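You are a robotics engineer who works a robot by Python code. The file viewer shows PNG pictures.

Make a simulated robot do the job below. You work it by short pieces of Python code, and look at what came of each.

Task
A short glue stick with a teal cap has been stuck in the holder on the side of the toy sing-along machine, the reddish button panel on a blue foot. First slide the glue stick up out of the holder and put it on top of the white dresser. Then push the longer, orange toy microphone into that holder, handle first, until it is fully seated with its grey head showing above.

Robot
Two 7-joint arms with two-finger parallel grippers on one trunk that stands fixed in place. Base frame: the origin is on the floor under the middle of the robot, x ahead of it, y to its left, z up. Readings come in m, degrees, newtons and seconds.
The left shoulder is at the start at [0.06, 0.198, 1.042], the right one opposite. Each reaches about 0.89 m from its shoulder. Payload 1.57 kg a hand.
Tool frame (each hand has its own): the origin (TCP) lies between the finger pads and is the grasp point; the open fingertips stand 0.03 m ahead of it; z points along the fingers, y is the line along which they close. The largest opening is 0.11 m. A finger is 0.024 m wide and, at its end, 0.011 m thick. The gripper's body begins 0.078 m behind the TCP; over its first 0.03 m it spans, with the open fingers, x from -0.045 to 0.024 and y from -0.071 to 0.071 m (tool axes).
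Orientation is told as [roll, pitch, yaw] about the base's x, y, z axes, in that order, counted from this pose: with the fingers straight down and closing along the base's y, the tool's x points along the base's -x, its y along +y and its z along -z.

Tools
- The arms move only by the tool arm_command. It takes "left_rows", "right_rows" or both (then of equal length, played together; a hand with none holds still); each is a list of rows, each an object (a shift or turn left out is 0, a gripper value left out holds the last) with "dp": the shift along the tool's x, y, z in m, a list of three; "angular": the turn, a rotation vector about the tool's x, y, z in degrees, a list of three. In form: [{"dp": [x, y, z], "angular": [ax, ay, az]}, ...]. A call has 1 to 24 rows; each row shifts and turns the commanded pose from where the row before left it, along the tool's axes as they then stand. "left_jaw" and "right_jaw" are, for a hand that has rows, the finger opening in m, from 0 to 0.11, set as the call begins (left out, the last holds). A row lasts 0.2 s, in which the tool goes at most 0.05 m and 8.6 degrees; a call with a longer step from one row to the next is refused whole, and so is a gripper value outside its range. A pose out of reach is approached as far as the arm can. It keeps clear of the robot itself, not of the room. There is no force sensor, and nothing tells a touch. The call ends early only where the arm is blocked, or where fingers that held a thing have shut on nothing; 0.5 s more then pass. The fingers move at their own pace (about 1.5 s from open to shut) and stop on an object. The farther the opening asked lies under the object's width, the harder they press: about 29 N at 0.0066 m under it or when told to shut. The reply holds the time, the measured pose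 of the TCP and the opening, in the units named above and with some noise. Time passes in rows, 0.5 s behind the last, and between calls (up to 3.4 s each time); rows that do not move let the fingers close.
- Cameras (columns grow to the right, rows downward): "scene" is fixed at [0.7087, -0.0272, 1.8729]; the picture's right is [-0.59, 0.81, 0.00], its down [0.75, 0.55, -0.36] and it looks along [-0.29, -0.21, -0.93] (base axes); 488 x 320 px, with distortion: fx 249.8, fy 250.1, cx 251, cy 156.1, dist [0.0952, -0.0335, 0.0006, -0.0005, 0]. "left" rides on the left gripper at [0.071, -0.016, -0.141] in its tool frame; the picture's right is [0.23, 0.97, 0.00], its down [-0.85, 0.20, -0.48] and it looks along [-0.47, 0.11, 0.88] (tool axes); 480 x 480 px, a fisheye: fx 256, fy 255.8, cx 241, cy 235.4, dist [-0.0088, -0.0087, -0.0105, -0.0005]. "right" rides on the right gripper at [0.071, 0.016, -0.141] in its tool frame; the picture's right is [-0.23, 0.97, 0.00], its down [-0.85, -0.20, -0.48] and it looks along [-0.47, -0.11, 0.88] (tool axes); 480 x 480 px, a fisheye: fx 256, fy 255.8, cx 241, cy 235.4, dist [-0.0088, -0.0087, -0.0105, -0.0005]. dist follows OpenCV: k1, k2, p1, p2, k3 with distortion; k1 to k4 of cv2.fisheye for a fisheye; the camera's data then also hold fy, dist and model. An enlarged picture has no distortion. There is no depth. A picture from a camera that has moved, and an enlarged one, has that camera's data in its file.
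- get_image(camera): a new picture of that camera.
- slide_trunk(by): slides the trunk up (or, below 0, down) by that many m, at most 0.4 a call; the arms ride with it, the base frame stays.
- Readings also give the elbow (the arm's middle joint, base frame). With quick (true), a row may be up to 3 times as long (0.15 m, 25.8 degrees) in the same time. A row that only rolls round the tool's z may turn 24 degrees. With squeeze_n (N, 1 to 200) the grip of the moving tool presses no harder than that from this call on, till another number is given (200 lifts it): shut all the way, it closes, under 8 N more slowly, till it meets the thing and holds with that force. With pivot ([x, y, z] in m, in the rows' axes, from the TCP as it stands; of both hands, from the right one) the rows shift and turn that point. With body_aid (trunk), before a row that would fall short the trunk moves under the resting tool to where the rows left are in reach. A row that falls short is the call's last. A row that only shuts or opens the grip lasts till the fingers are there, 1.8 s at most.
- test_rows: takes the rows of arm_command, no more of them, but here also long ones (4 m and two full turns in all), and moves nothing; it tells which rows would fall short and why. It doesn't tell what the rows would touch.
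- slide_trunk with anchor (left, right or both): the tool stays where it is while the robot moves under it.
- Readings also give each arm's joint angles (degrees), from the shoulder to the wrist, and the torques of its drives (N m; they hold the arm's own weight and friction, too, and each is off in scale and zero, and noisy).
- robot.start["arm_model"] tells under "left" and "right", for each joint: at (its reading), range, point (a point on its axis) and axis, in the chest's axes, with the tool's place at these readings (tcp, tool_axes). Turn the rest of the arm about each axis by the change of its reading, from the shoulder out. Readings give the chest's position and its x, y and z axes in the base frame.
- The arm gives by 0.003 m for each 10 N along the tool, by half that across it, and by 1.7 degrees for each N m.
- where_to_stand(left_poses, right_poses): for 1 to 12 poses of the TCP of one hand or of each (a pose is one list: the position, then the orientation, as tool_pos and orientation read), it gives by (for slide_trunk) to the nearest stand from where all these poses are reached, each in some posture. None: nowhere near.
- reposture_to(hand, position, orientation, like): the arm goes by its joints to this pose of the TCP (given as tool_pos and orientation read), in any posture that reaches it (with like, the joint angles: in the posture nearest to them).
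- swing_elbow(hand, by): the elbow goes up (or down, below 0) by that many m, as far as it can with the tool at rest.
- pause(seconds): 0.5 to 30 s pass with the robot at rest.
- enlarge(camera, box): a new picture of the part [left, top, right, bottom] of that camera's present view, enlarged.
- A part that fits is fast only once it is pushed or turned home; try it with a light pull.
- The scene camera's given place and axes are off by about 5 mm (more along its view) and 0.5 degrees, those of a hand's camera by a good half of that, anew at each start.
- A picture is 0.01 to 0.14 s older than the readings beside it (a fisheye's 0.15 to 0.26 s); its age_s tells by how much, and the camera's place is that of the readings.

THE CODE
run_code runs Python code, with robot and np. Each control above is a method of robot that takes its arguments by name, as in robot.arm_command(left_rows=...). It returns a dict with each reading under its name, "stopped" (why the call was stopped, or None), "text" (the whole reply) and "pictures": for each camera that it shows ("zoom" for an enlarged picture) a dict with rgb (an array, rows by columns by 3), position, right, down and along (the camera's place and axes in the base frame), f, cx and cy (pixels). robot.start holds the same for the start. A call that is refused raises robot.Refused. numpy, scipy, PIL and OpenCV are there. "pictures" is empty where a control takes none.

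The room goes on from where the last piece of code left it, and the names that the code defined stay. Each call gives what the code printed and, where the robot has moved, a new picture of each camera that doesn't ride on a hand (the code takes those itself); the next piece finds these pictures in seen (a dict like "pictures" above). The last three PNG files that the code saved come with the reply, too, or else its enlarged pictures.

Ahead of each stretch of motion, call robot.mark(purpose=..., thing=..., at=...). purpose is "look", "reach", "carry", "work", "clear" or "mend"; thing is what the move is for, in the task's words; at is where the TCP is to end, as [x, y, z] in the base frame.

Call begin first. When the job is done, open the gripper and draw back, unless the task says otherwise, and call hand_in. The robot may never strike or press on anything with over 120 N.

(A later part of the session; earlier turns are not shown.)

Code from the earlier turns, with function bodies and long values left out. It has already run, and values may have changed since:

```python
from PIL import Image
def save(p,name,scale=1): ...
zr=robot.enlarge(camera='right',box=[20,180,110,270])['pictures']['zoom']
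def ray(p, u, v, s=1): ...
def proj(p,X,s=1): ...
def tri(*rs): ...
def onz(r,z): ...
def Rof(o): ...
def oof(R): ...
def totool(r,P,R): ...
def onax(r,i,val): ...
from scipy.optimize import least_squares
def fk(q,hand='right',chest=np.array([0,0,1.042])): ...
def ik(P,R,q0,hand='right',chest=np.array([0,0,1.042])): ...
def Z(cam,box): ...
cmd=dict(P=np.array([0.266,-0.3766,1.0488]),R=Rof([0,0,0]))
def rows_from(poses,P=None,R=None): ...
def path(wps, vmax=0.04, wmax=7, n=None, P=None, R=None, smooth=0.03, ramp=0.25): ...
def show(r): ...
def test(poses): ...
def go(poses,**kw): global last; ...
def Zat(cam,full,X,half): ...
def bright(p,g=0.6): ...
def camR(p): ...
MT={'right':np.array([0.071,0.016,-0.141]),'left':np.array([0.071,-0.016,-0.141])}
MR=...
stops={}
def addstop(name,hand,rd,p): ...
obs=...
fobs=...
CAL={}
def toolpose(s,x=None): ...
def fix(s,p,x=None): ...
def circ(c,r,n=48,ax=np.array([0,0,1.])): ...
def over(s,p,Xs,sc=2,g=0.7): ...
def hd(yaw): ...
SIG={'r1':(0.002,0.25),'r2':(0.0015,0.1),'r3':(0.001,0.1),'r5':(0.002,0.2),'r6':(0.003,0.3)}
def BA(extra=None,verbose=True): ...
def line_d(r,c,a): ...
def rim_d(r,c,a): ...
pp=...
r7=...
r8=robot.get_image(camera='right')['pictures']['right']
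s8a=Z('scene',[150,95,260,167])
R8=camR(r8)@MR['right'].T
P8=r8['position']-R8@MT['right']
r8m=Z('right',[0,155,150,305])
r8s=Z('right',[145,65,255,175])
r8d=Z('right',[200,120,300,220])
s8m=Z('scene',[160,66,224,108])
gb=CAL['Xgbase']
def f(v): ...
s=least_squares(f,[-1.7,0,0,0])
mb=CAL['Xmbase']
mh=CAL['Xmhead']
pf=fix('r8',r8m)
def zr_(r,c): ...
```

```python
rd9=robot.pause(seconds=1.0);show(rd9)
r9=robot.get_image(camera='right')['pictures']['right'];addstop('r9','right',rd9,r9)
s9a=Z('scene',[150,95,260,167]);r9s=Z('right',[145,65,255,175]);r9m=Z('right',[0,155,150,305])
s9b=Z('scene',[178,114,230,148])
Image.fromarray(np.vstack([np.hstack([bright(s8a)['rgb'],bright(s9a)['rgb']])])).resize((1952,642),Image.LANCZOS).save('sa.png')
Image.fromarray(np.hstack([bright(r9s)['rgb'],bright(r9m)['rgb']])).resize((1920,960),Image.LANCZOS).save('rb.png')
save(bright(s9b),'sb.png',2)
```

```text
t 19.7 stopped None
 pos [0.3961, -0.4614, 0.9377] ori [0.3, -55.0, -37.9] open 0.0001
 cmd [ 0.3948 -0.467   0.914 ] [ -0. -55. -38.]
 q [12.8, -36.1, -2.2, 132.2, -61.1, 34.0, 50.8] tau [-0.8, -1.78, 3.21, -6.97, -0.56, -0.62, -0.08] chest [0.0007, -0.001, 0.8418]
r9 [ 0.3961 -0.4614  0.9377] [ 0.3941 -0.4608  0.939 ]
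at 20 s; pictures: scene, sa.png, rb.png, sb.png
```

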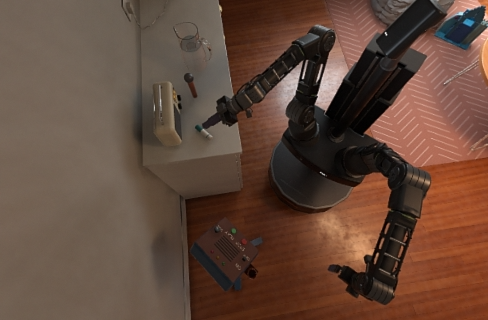

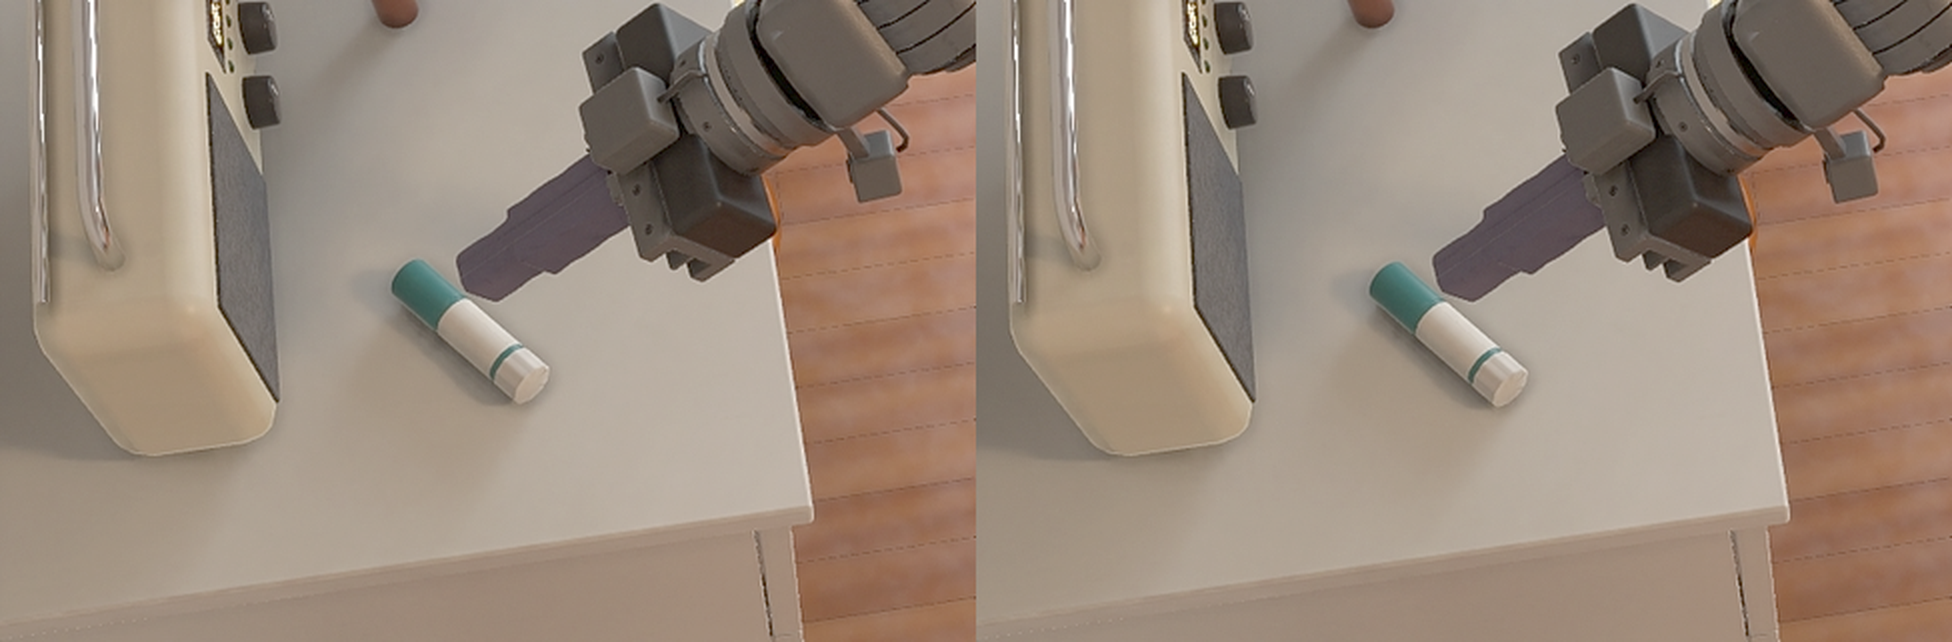

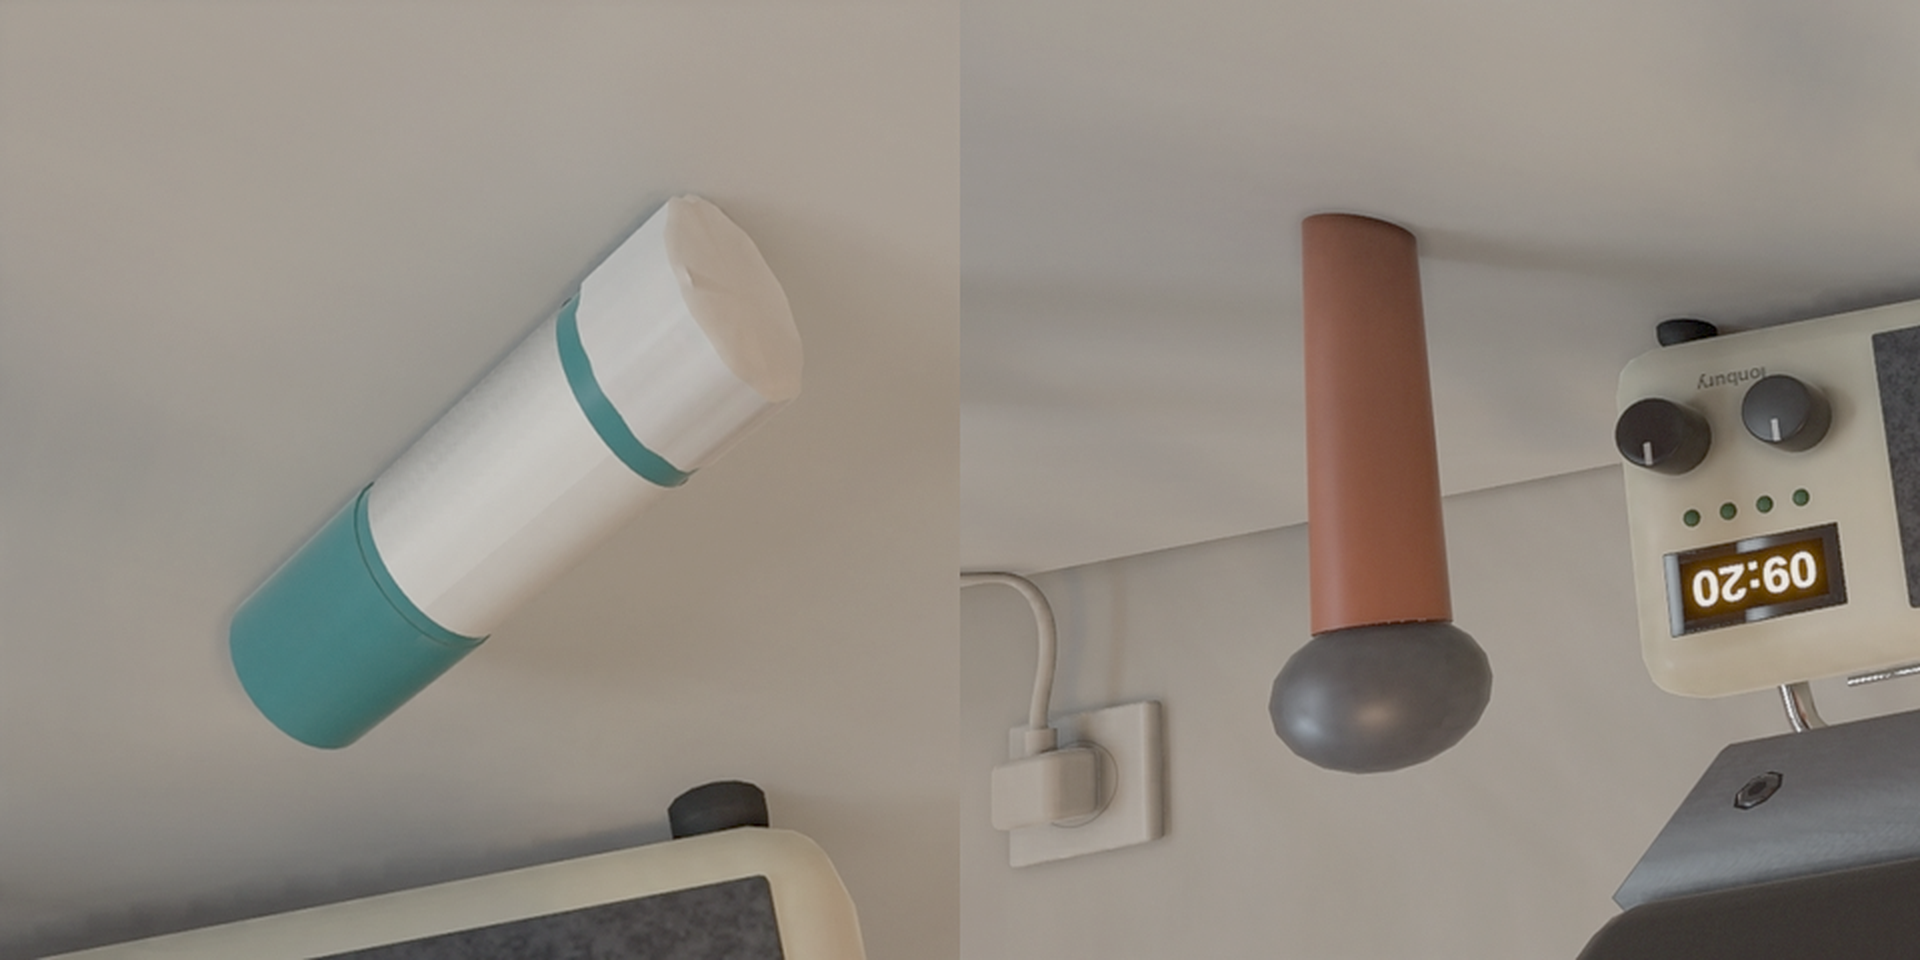

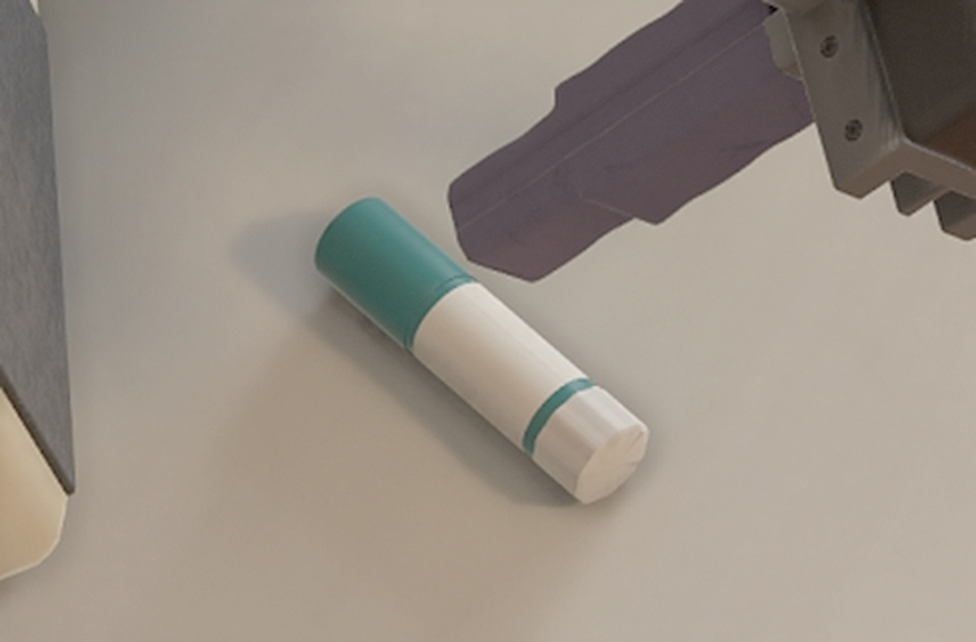

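```python
obs['gbase']=[('s',s9b,615,463,2,3),('r9',r9s,734,298,2,4)]
for i,c in enumerate([(731,518),(768,511),(804,504),(841,497)]): obs['rl%d'%i]+=[('r9',r9m,*c,2,2)]
obs['mhead']+=[('r9',r9m,426,696,2,3)]
obs['grill']+=[('r9',r9s,768,876,2,3)]
fobs+=[('s',s9b,459,232,2,3,'r9',-1,0)]
BA(verbose=['rim','mhead','mbase','dcorner','dback','gbase'])
gb=CAL['Xgbase']
def f(v):
    a=np.array([np.cos(v[0]),np.sin(v[0]),v[1]]);a/=np.linalg.norm(a);c=gb+[v[2],0,v[3]]
    return [(line_d(ray(fix('r9',r9s),u,w,2),c,a)-0.012)*1e3 for u,w in [(625,241),(555,316),(250,595),(350,503),(735,440),(610,535),(470,652),(360,738)]]+[(line_d(ray(fix('s',s9b),u,w,2),c,a)-0.012)*1e3 for u,w in [(390,205),(470,276),(588,378),(325,275),(405,348),(524,453)]]
s=least_squares(f,[-1.7,0,0,0]);print('stick yaw',np.degrees(s.x[0]),s.x,s.fun.round(1));gyaw=np.degrees(s.x[0])
GC=gb+[s.x[2],0,s.x[3]]+0.0475*(hd(gyaw)+[0,0,s.x[1]]);print('centre',GC)
cmd['P'],cmd['R']=toolpose('r9');print(cmd['P'],oof(cmd['R']))
DZ=0.800;T2=35
Rg=Rof([0,-T2,gyaw]);corner=Rg@[0.012,0,0.03];print(corner)
G2=np.r_[GC[:2],DZ+0.003]-corner-0.003*hd(gyaw);print(G2)
pp=path([(G2+[0,0,0.05]-0.02*hd(gyaw),Rg),(G2+[0,0,0.027]-0.008*hd(gyaw),None)],vmax=0.03,wmax=8,smooth=0.02);pp+=[pp[-1]]
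test(pp+[(G2,Rg)])
for tilt in (60,65):
    print(robot.where_to_stand(right_poses=[[0.75,0.03,0.81,0,-tilt,-12],[0.75,0.03,0.92,0,-tilt,-12],[0.268,-0.673,0.905,0,-tilt,-60],[0.245,-0.63,0.93,0,-tilt,-60],[0.50,-0.22,0.98,0,-tilt,-20]])['text'])
```

```text
fres s r9 -1 0 [-0.7 -2.3]
scene [-0.0015  0.004   0.0063] [0.33 0.17 0.05] [0.0036 0.0035 0.0022]
left [-0.0006 -0.0027  0.0041] [-0.   -0.01  0.08] [0.0008 0.0009 0.0014]
right [ 0.0016 -0.0055 -0.0039] [0.16 0.13 0.09] [0.0007 0.0005 0.001 ]
l0 [-0.0001 -0.0003  0.0004] [-0.   -0.02 -0.04] [0.0006 0.0007 0.0007]
r0 [-0.0004 -0.0001  0.    ] [-0.    0.02 -0.01] [0.0007 0.0007 0.0007]
r1 [-0.      0.001  -0.0011] [0.   0.05 0.03] [0.0011 0.0009 0.0011]
r2 [-0.0012  0.      0.0013] [-0.03 -0.01  0.02] [0.001  0.0006 0.0007]
r3 [ 0.0002 -0.0002  0.0005] [-0. -0. -0.] [0.001  0.0006 0.0007]
r4 [-0.0001  0.0001 -0.0003] [0. 0. 0.] [0.0007 0.0005 0.0006]
r6 [-0.001  -0.0017 -0.0029] [ 0.04 -0.02 -0.13] [0.0013 0.0009 0.001 ]
l6 [ 0.0004  0.0002 -0.0002] [0.01 0.01 0.04] [0.0007 0.0007 0.0006]
r8 [ 0.001  -0.0002 -0.0003] [ 0.02 -0.03  0.02] [0.0008 0.0008 0.0007]
r9 [ 0.      0.0002 -0.    ] [-0.03  0.01 -0.  ] [0.0006 0.0006 0.0006]
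Xrim [0.759  0.0289 0.7809] [0.0013 0.0006 0.0009]
Xmhead [ 0.2722 -0.6801  0.9387] [0.0009 0.0014 0.0011]
Xmbase [ 0.2722 -0.6799  0.7997] [0.0011 0.0016 0.0017]
Xdcorner [ 0.3759 -0.3106  0.7996] [0.0022 0.0017 0.0031]
Xdback [ 0.694  -0.6257  0.799 ] [0.0019 0.002  0.0015]
Xgbase [ 0.4117 -0.4623  0.813 ] [0.001  0.0009 0.0013]
cost 29.61152116514678
stick yaw -96.39116424102896 [-1.6823  0.0098  0.0008 -0.0006] [ 0.3 -0.4  0.5  0.2  0.1 -0.2  0.4  0.3  0.1 -0.   0.3 -0.   0.3  0.2]
centre [ 0.4073 -0.5095  0.8128]
[ 0.3951 -0.4609  0.9383] [  0.2047 -54.9429 -37.8461]
[-0.0008 -0.0073 -0.0315]
[ 0.4084 -0.4992  0.8345]
14 every row is in reach
by: 0.1
by: 0.1
at 20 s; pictures: scene
```

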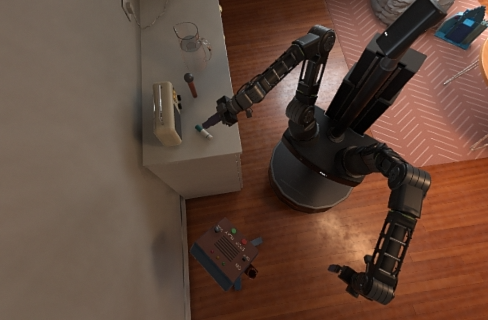

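```python
G2=G2+[0,0,0.0005]
pp=path([(G2+[0,0,0.045]-0.015*hd(gyaw),Rg),(G2,None)],vmax=0.026,wmax=8,smooth=0.015);pp+=[pp[-1]]
test(pp)
robot.mark(purpose='mend',thing='glue stick',at=G2.tolist())
rd10=go(pp,right_jaw=0.045)
r10a=Z('right',[165,120,335,290]);addstop('r10','right',rd10,r10a);s10=Z('scene',[170,108,240,154])
ga=hd(gyaw);Xg=[circ(GC-0.0475*ga,0.012,ax=ga),circ(GC+0.0475*ga,0.012,ax=ga)]
over('r10',r10a,Xg).save('o1.png');over('s',s10,Xg).save('o2.png')
```

```text
14 every row is in reach
t 23.2 stopped None
 pos [0.4092, -0.5001, 0.8345] ori [0.0, -34.8, -96.3] open 0.0452
 cmd [ 0.4084 -0.4992  0.835 ] [  0.  -35.  -96.4]
 q [28.0, 1.5, 14.9, 106.8, -58.3, 72.9, 103.2] tau [-3.84, -9.77, 3.16, -5.76, -0.81, 0.25, -0.03] chest [0.0012, -0.0011, 0.8418]
r10 [ 0.4092 -0.5001  0.8345] [ 0.4064 -0.4971  0.8349]
at 23 s; pictures: scene, o1.png, o2.png
```

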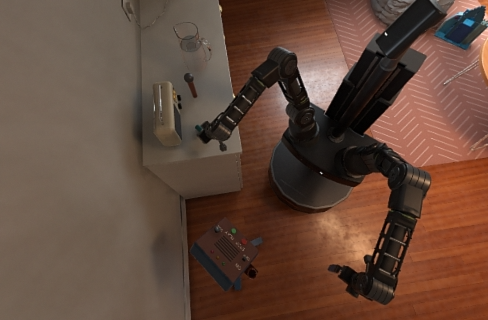

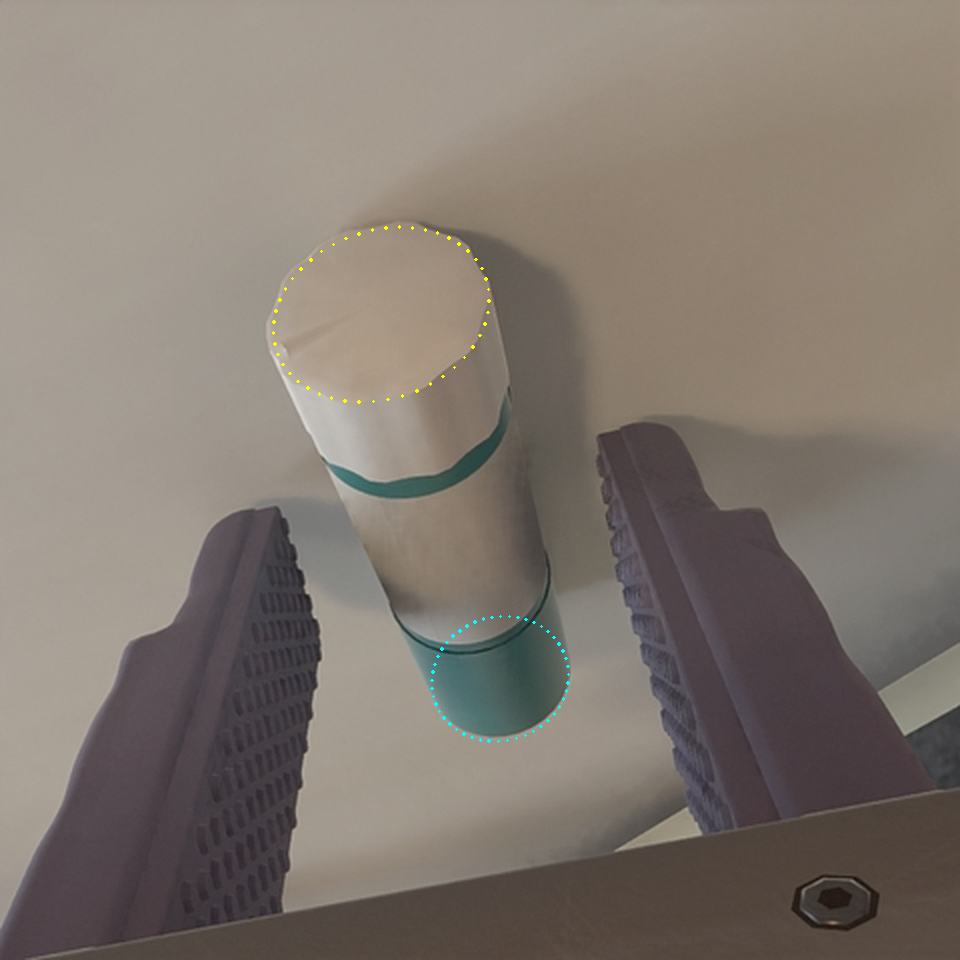

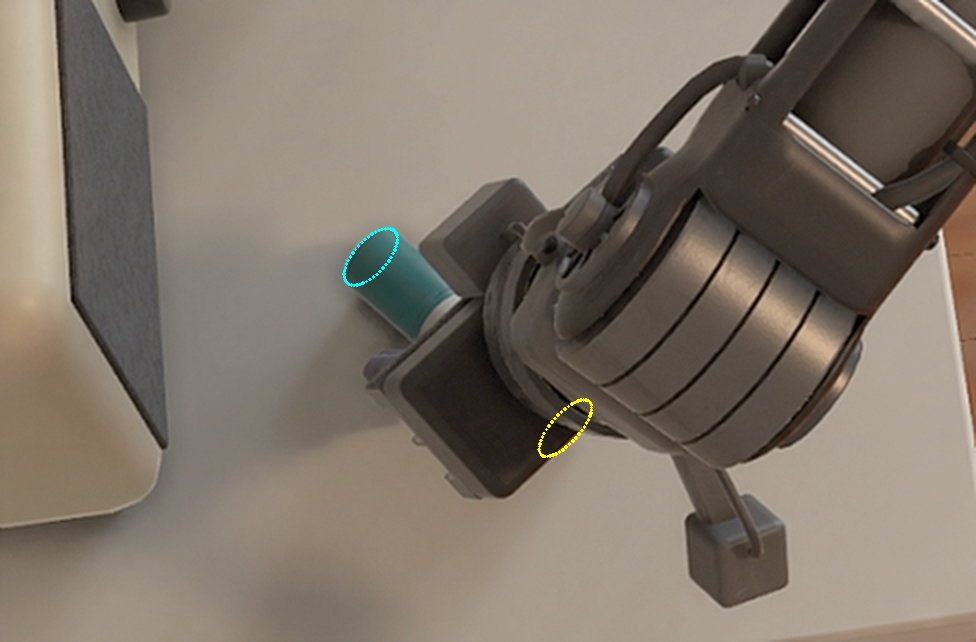

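```python
r=go([(cmd['P'],cmd['R'])]*4,right_jaw=0.0)
if 0.02<r['right_opening']<0.027:
    Y3=-80;G3=np.array([0.355,-0.53,G2[2]-0.0002])
    pp=path([(G2+[-0.004,-0.002,0.025],None),(G3+[0,0,0.025],[0,-T2,Y3]),(G3,None)],vmax=0.018,wmax=7,smooth=0.012,ramp=0.3);pp+=[pp[-1]]
    robot.mark(purpose='mend',thing='glue stick',at=G3.tolist())
    rd11=go(pp)
    r11a=Z('right',[165,120,335,290]);addstop('r11','right',rd11,r11a);s11=Z('scene',[165,95,245,148])
    save(bright(r11a),'o1.png',2);save(bright(s11),'o2.png',2)
```

```text
t 24.8 stopped None
 pos [0.4096, -0.5001, 0.8344] ori [-0.3, -34.9, -96.2] open 0.0235
 cmd [ 0.4084 -0.4992  0.835 ] [  0.  -35.  -96.4]
 q [28.0, 1.6, 14.9, 106.7, -58.2, 73.0, 103.1] tau [-3.36, -9.76, 2.86, -6.15, -0.86, 0.24, -0.04] chest [0.001, 0.0004, 0.8415]
t 26.9 stopped None
 pos [0.3559, -0.5294, 0.8337] ori [-0.2, -35.0, -80.0] open 0.0235
 cmd [ 0.355  -0.53    0.8348] [  0. -35. -80.]
 q [31.2, -13.5, 6.9, 120.0, -56.7, 54.7, 81.8] tau [-2.45, -6.99, 2.54, -6.54, -0.75, -0.08, -0.1] chest [0.0007, 0.0004, 0.8415]
r11 [ 0.3559 -0.5294  0.8337] [ 0.3529 -0.5281  0.8349]
at 27 s; pictures: scene, o1.png, o2.png
```

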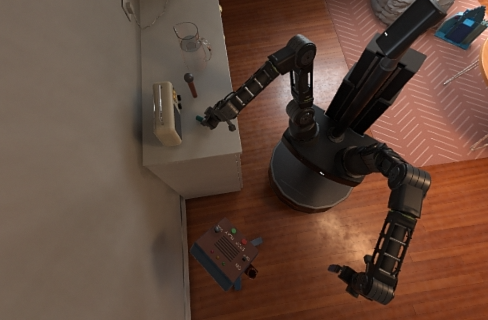

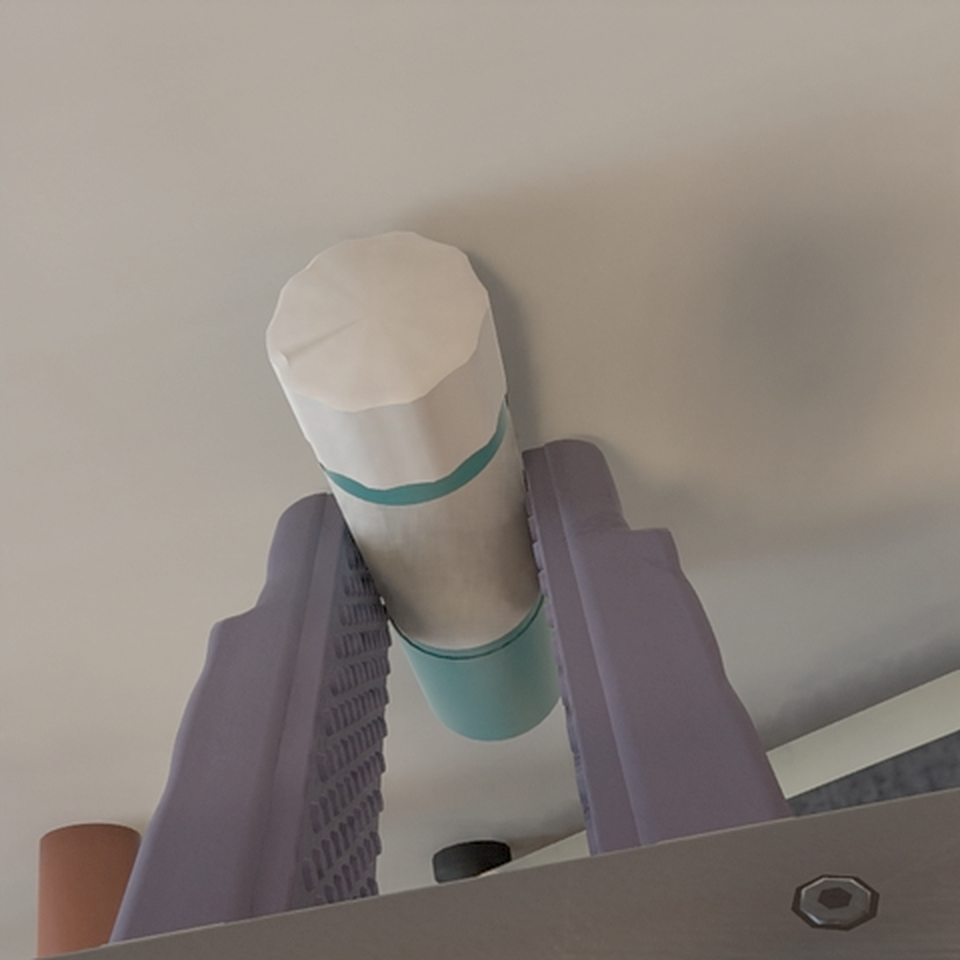

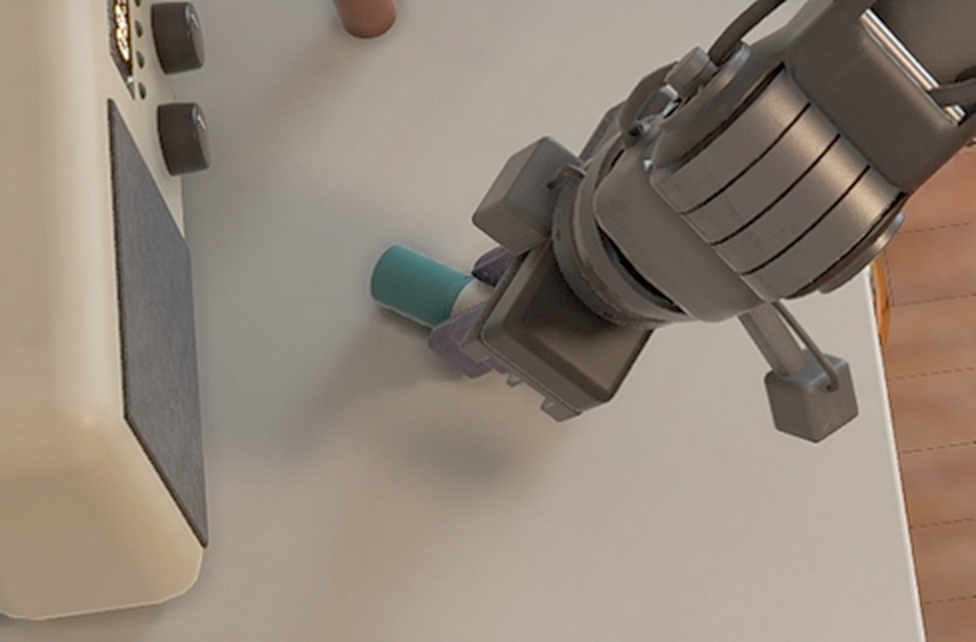

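```python
MB=np.r_[CAL['Xmhead'][:2],0.800];AX=np.array([0.7595,0.0288,0.7808])
def micplan(T,YM=-60,YH=-12,c=0.013,h=0.083):
    Rm=Rof([0,-T,YM]);GM=MB+c*hd(YM)+[0,0,h]-Rm@[0.012,0,0.03]
    off=Rm.T@(MB-GM);Rh=Rof([0,-T,YH])
    GH=np.r_[AX[:2],0.710]-Rh@off
    return Rm,GM,Rh,GH,off
for T in (63,60):
    Rm,GM,Rh,GH,off=micplan(T);print(T,GM,GH,off)
    seq=[(G3+[0,0,0.05],cmd['R']),(GM-0.075*Rm[:,2],Rm),(GM,Rm),(GM+[0,0,0.07],Rm),(np.array([0.36,-0.50,0.985]),Rof([0,-T,-42])),(np.array([0.52,-0.22,0.985]),Rof([0,-T,-22])),(np.array([0.65,0.04,0.96]),Rh),(GH+[0,0,0.10],Rh),(GH-[0,0,0.008],Rh),(GH-0.1*Rh[:,2],Rh)]
    test(seq)
```

```text
63 [ 0.268  -0.6729  0.9073] [0.7514 0.0305 0.8173] [0.0919 0.     0.0561]
10 every row is in reach
60 [ 0.2687 -0.674   0.9084] [0.7527 0.0303 0.8184] [0.0904 0.     0.0602]
10 every row is in reach
at 27 s; pictures: scene
```

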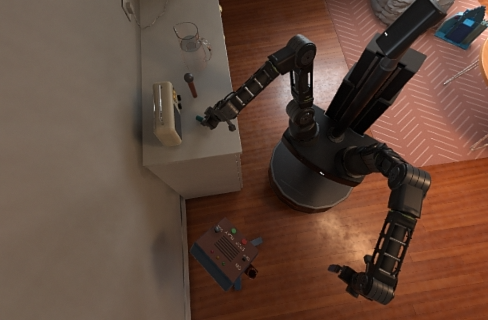

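```python
Rm,GM,Rh,GH,off=micplan(63)
PM=GM-0.075*Rm[:,2]
pp=[(cmd['P'],cmd['R'])]*3+path([(G3+[-0.002,0.01,0.05],None)],vmax=0.02)
robot.mark(purpose='clear',thing='glue stick',at=pp[-1][0].tolist())
r=go(pp,right_jaw=0.05)
if not r['stopped']:
    robot.mark(purpose='reach',thing='toy microphone',at=GM.tolist())
    pp=path([(PM,Rm)],vmax=0.03,wmax=6);pp+=[pp[-1]]
    rd12=go(pp)
    r12=robot.get_image(camera='right')['pictures']['right'];addstop('r12','right',rd12,r12)
    r12a=Zat('right',fix('r12',r12),MB+[0,0,0.08],105);s12=Z('scene',[150,62,270,141])
    save(bright(r12),'r.png',1)
    Xm=[circ(MB,0.0117),circ(MB+[0,0,0.119],0.0137),circ(MB+[0,0,0.139],0.0217)]
    over('r12',r12a,Xm).save('o1.png');over('s',s12,Xm,sc=3).save('o2.png')
```

```text
t 29.4 stopped None
 pos [0.3554, -0.5197, 0.8847] ori [0.3, -34.7, -80.3] open 0.0497
 cmd [ 0.353  -0.52    0.8848] [  0. -35. -80.]
 q [29.1, -16.9, 8.3, 115.1, -51.7, 61.9, 76.1] tau [-2.16, -6.28, 2.77, -6.61, -0.82, -0.13, -0.01] chest [0.0007, 0.0004, 0.8414]
t 31.7 stopped None
 pos [0.2349, -0.6139, 0.9398] ori [-0.2, -63.0, -59.8] open 0.0497
 cmd [ 0.2346 -0.615   0.9414] [ -0. -63. -60.]
 q [32.7, -45.2, -16.2, 134.4, -75.6, 21.0, 55.7] tau [-0.2, -0.85, 3.6, -6.98, -0.33, -0.53, -0.06] chest [0.0007, 0.0005, 0.8404]
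r12 [ 0.2349 -0.6139  0.9398] [ 0.2331 -0.6136  0.9413]
at 32 s; pictures: scene, r.png, o1.png, o2.png
```

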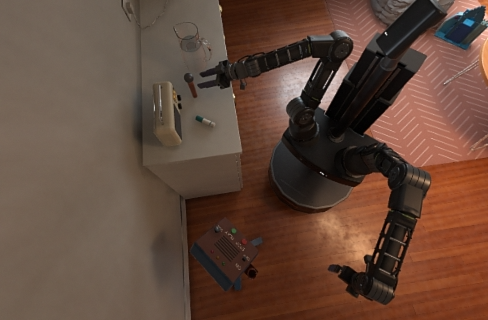

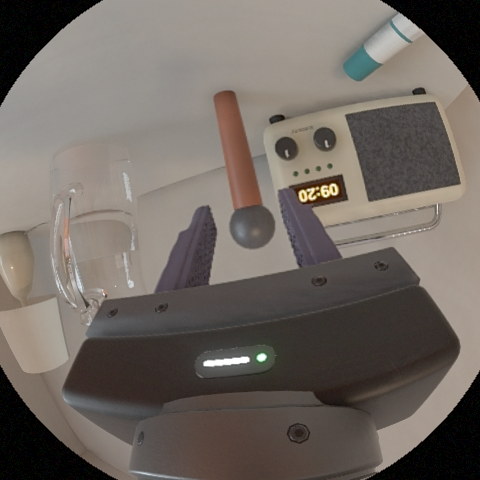

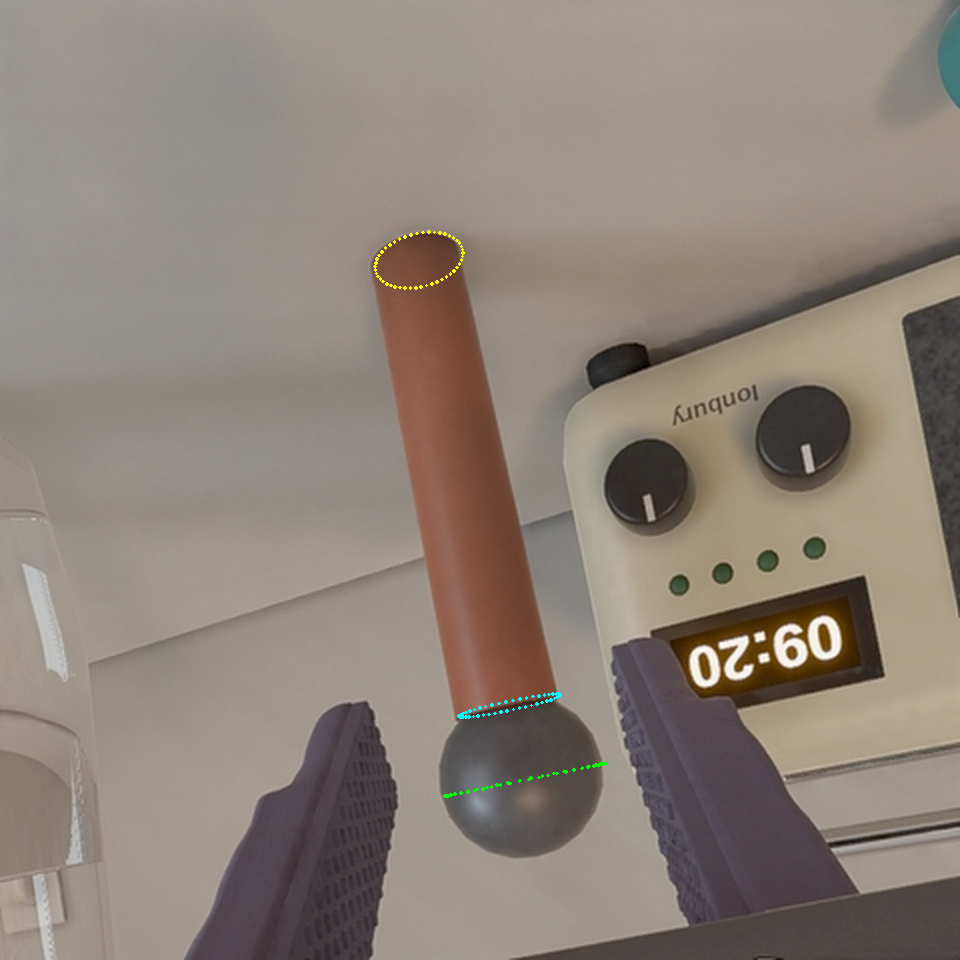

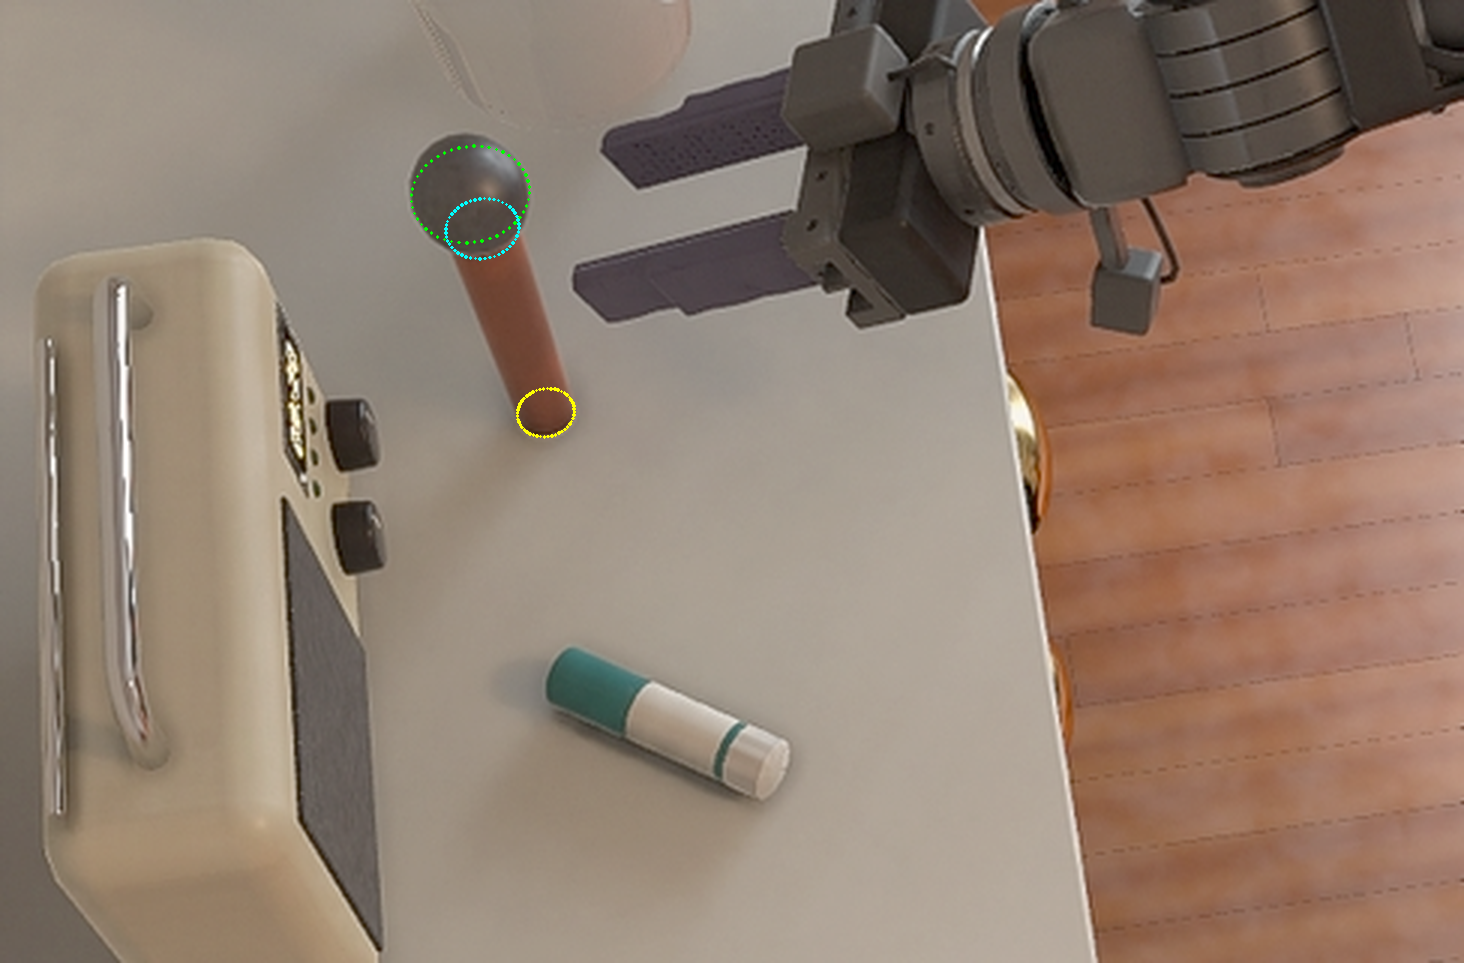

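```python
cmd['P']=(stops['r12']['P']*2+cmd['P'])/3
GM2=GM-0.0007*Rm[:,1]-[0,0,0.0003]
pp=path([(GM2,Rm)],vmax=0.018);pp+=[pp[-1]]
rd13=go(pp,right_jaw=0.04)
r13=robot.get_image(camera='right')['pictures']['right'];addstop('r13','right',rd13,r13)
r13a=Z('right',[120,70,380,330]);s13=Z('scene',[160,64,224,106])
P,R=toolpose('r13')
print('axis in tool',R.T@(MB+[0,0,0.10]-P),'head in tool',R.T@(MB+[0,0,0.139]-P))
Xt=[circ(P+R@off,0.0117),circ(P+R@off+[0,0,0.119],0.0137),circ(P+R@off+[0,0,0.139],0.0217)]
over('r13',r13a,Xt).save('o1.png');over('s',s13,Xt,sc=3).save('o2.png')
```

```text
t 33.5 stopped None
 pos [0.2693, -0.673, 0.9061] ori [0.9, -62.9, -60.8] open 0.0395
 cmd [ 0.2674 -0.6732  0.907 ] [  0. -63. -60.]
 q [37.8, -28.3, -18.8, 127.2, -102.0, 10.0, 85.2] tau [-0.99, -4.87, 2.8, -6.77, -0.28, -0.01, -0.02] chest [0.0009, 0.0003, 0.8403]
r13 [ 0.2693 -0.673   0.9061] [ 0.2676 -0.6717  0.9075]
axis in tool [ 0.0022 -0.0007  0.0107] head in tool [-0.0325 -0.0004 -0.0071]
at 33 s; pictures: scene, o1.png, o2.png
```

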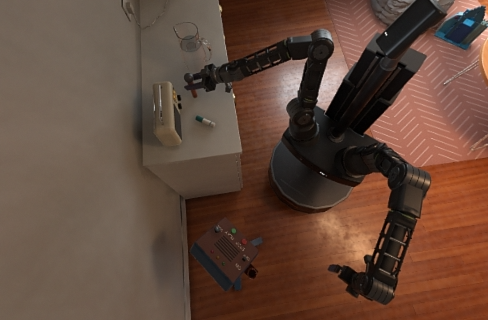

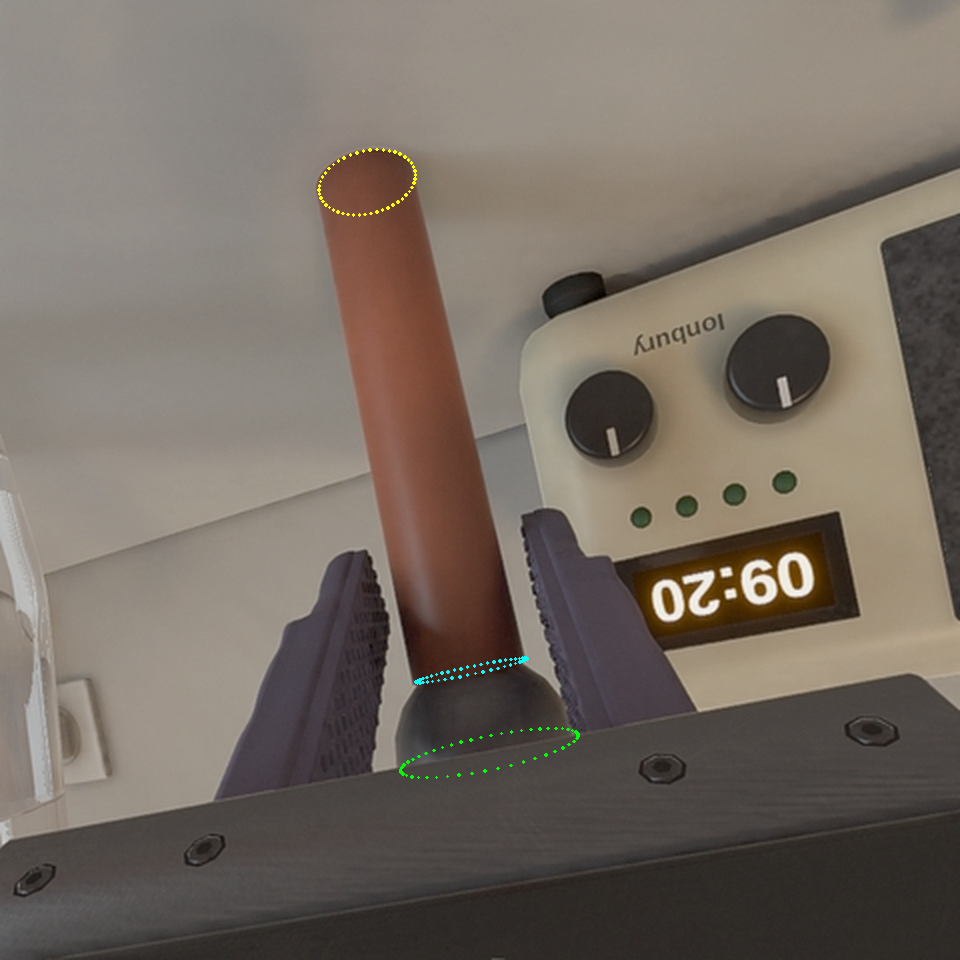

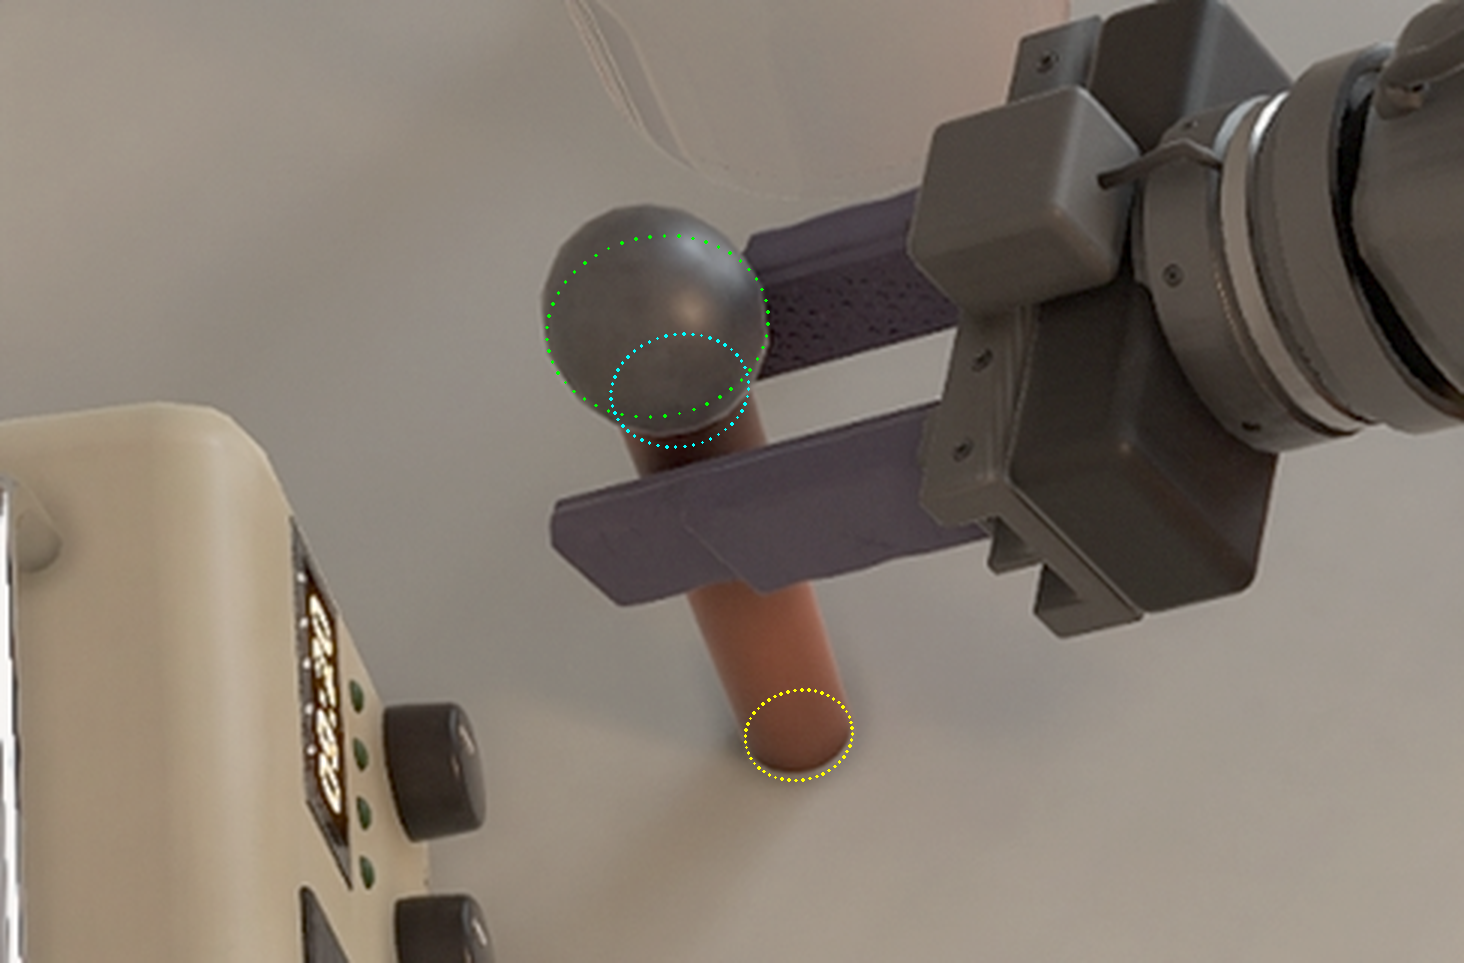

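```python
r=go([(cmd['P']-0.0004*Rm[:,1],cmd['R'])]*4,right_jaw=0.0)
rd14=r;r14a=Z('right',[120,70,380,330]);addstop('r14','right',rd14,r14a)
if 0.022<r['right_opening']<0.029:
    robot.mark(purpose='carry',thing='toy microphone',at=(GH+[0,0,0.09]).tolist())
    rd15=go(path([(GM2+[0,0,0.02],None),(GM2+[0.0,0.025,0.06],None)],vmax=0.02,smooth=0.015))
    r15a=Z('right',[120,70,380,330]);addstop('r15','right',rd15,r15a);s15=Z('scene',[155,58,229,106])
    def micX(s):
        P,R=toolpose(s);up=R@Rm.T@[0,0,1];b=P+R@off
        return [circ(b,0.0117,ax=up),circ(b+0.119*up,0.0137,ax=up),circ(b+0.139*up,0.0217,ax=up)]
    over('r14',r14a,micX('r14')).save('o0.png');over('r15',r15a,micX('r15')).save('o1.png');over('s',s15,micX('r15'),sc=3).save('o2.png')
```

```text
t 34.8 stopped None
 pos [0.2687, -0.6735, 0.9065] ori [0.6, -62.8, -60.7] open 0.0264
 cmd [ 0.2671 -0.6734  0.907 ] [  0. -63. -60.]
 q [38.2, -28.2, -18.5, 127.0, -100.9, 9.8, 84.2] tau [-0.62, -5.01, 3.09, -6.99, -0.29, -0.11, -0.03] chest [0.0009, 0.0003, 0.8404]
r14 [ 0.2687 -0.6735  0.9065] [ 0.2665 -0.6724  0.9075]
t 36.2 stopped None
 pos [0.2695, -0.6492, 0.9667] ori [0.8, -62.8, -60.6] open 0.0264
 cmd [ 0.2674 -0.6482  0.967 ] [  0. -63. -60.]
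 q [31.3, -35.9, -15.9, 123.8, -69.3, 21.4, 51.8] tau [-0.13, -2.61, 3.82, -7.36, -0.54, -0.81, 0.01] chest [0.0008, 0.0004, 0.8408]
r15 [ 0.2695 -0.6492  0.9667] [ 0.2678 -0.6484  0.9665]
at 36 s; pictures: scene, o0.png, o1.png, o2.png
```

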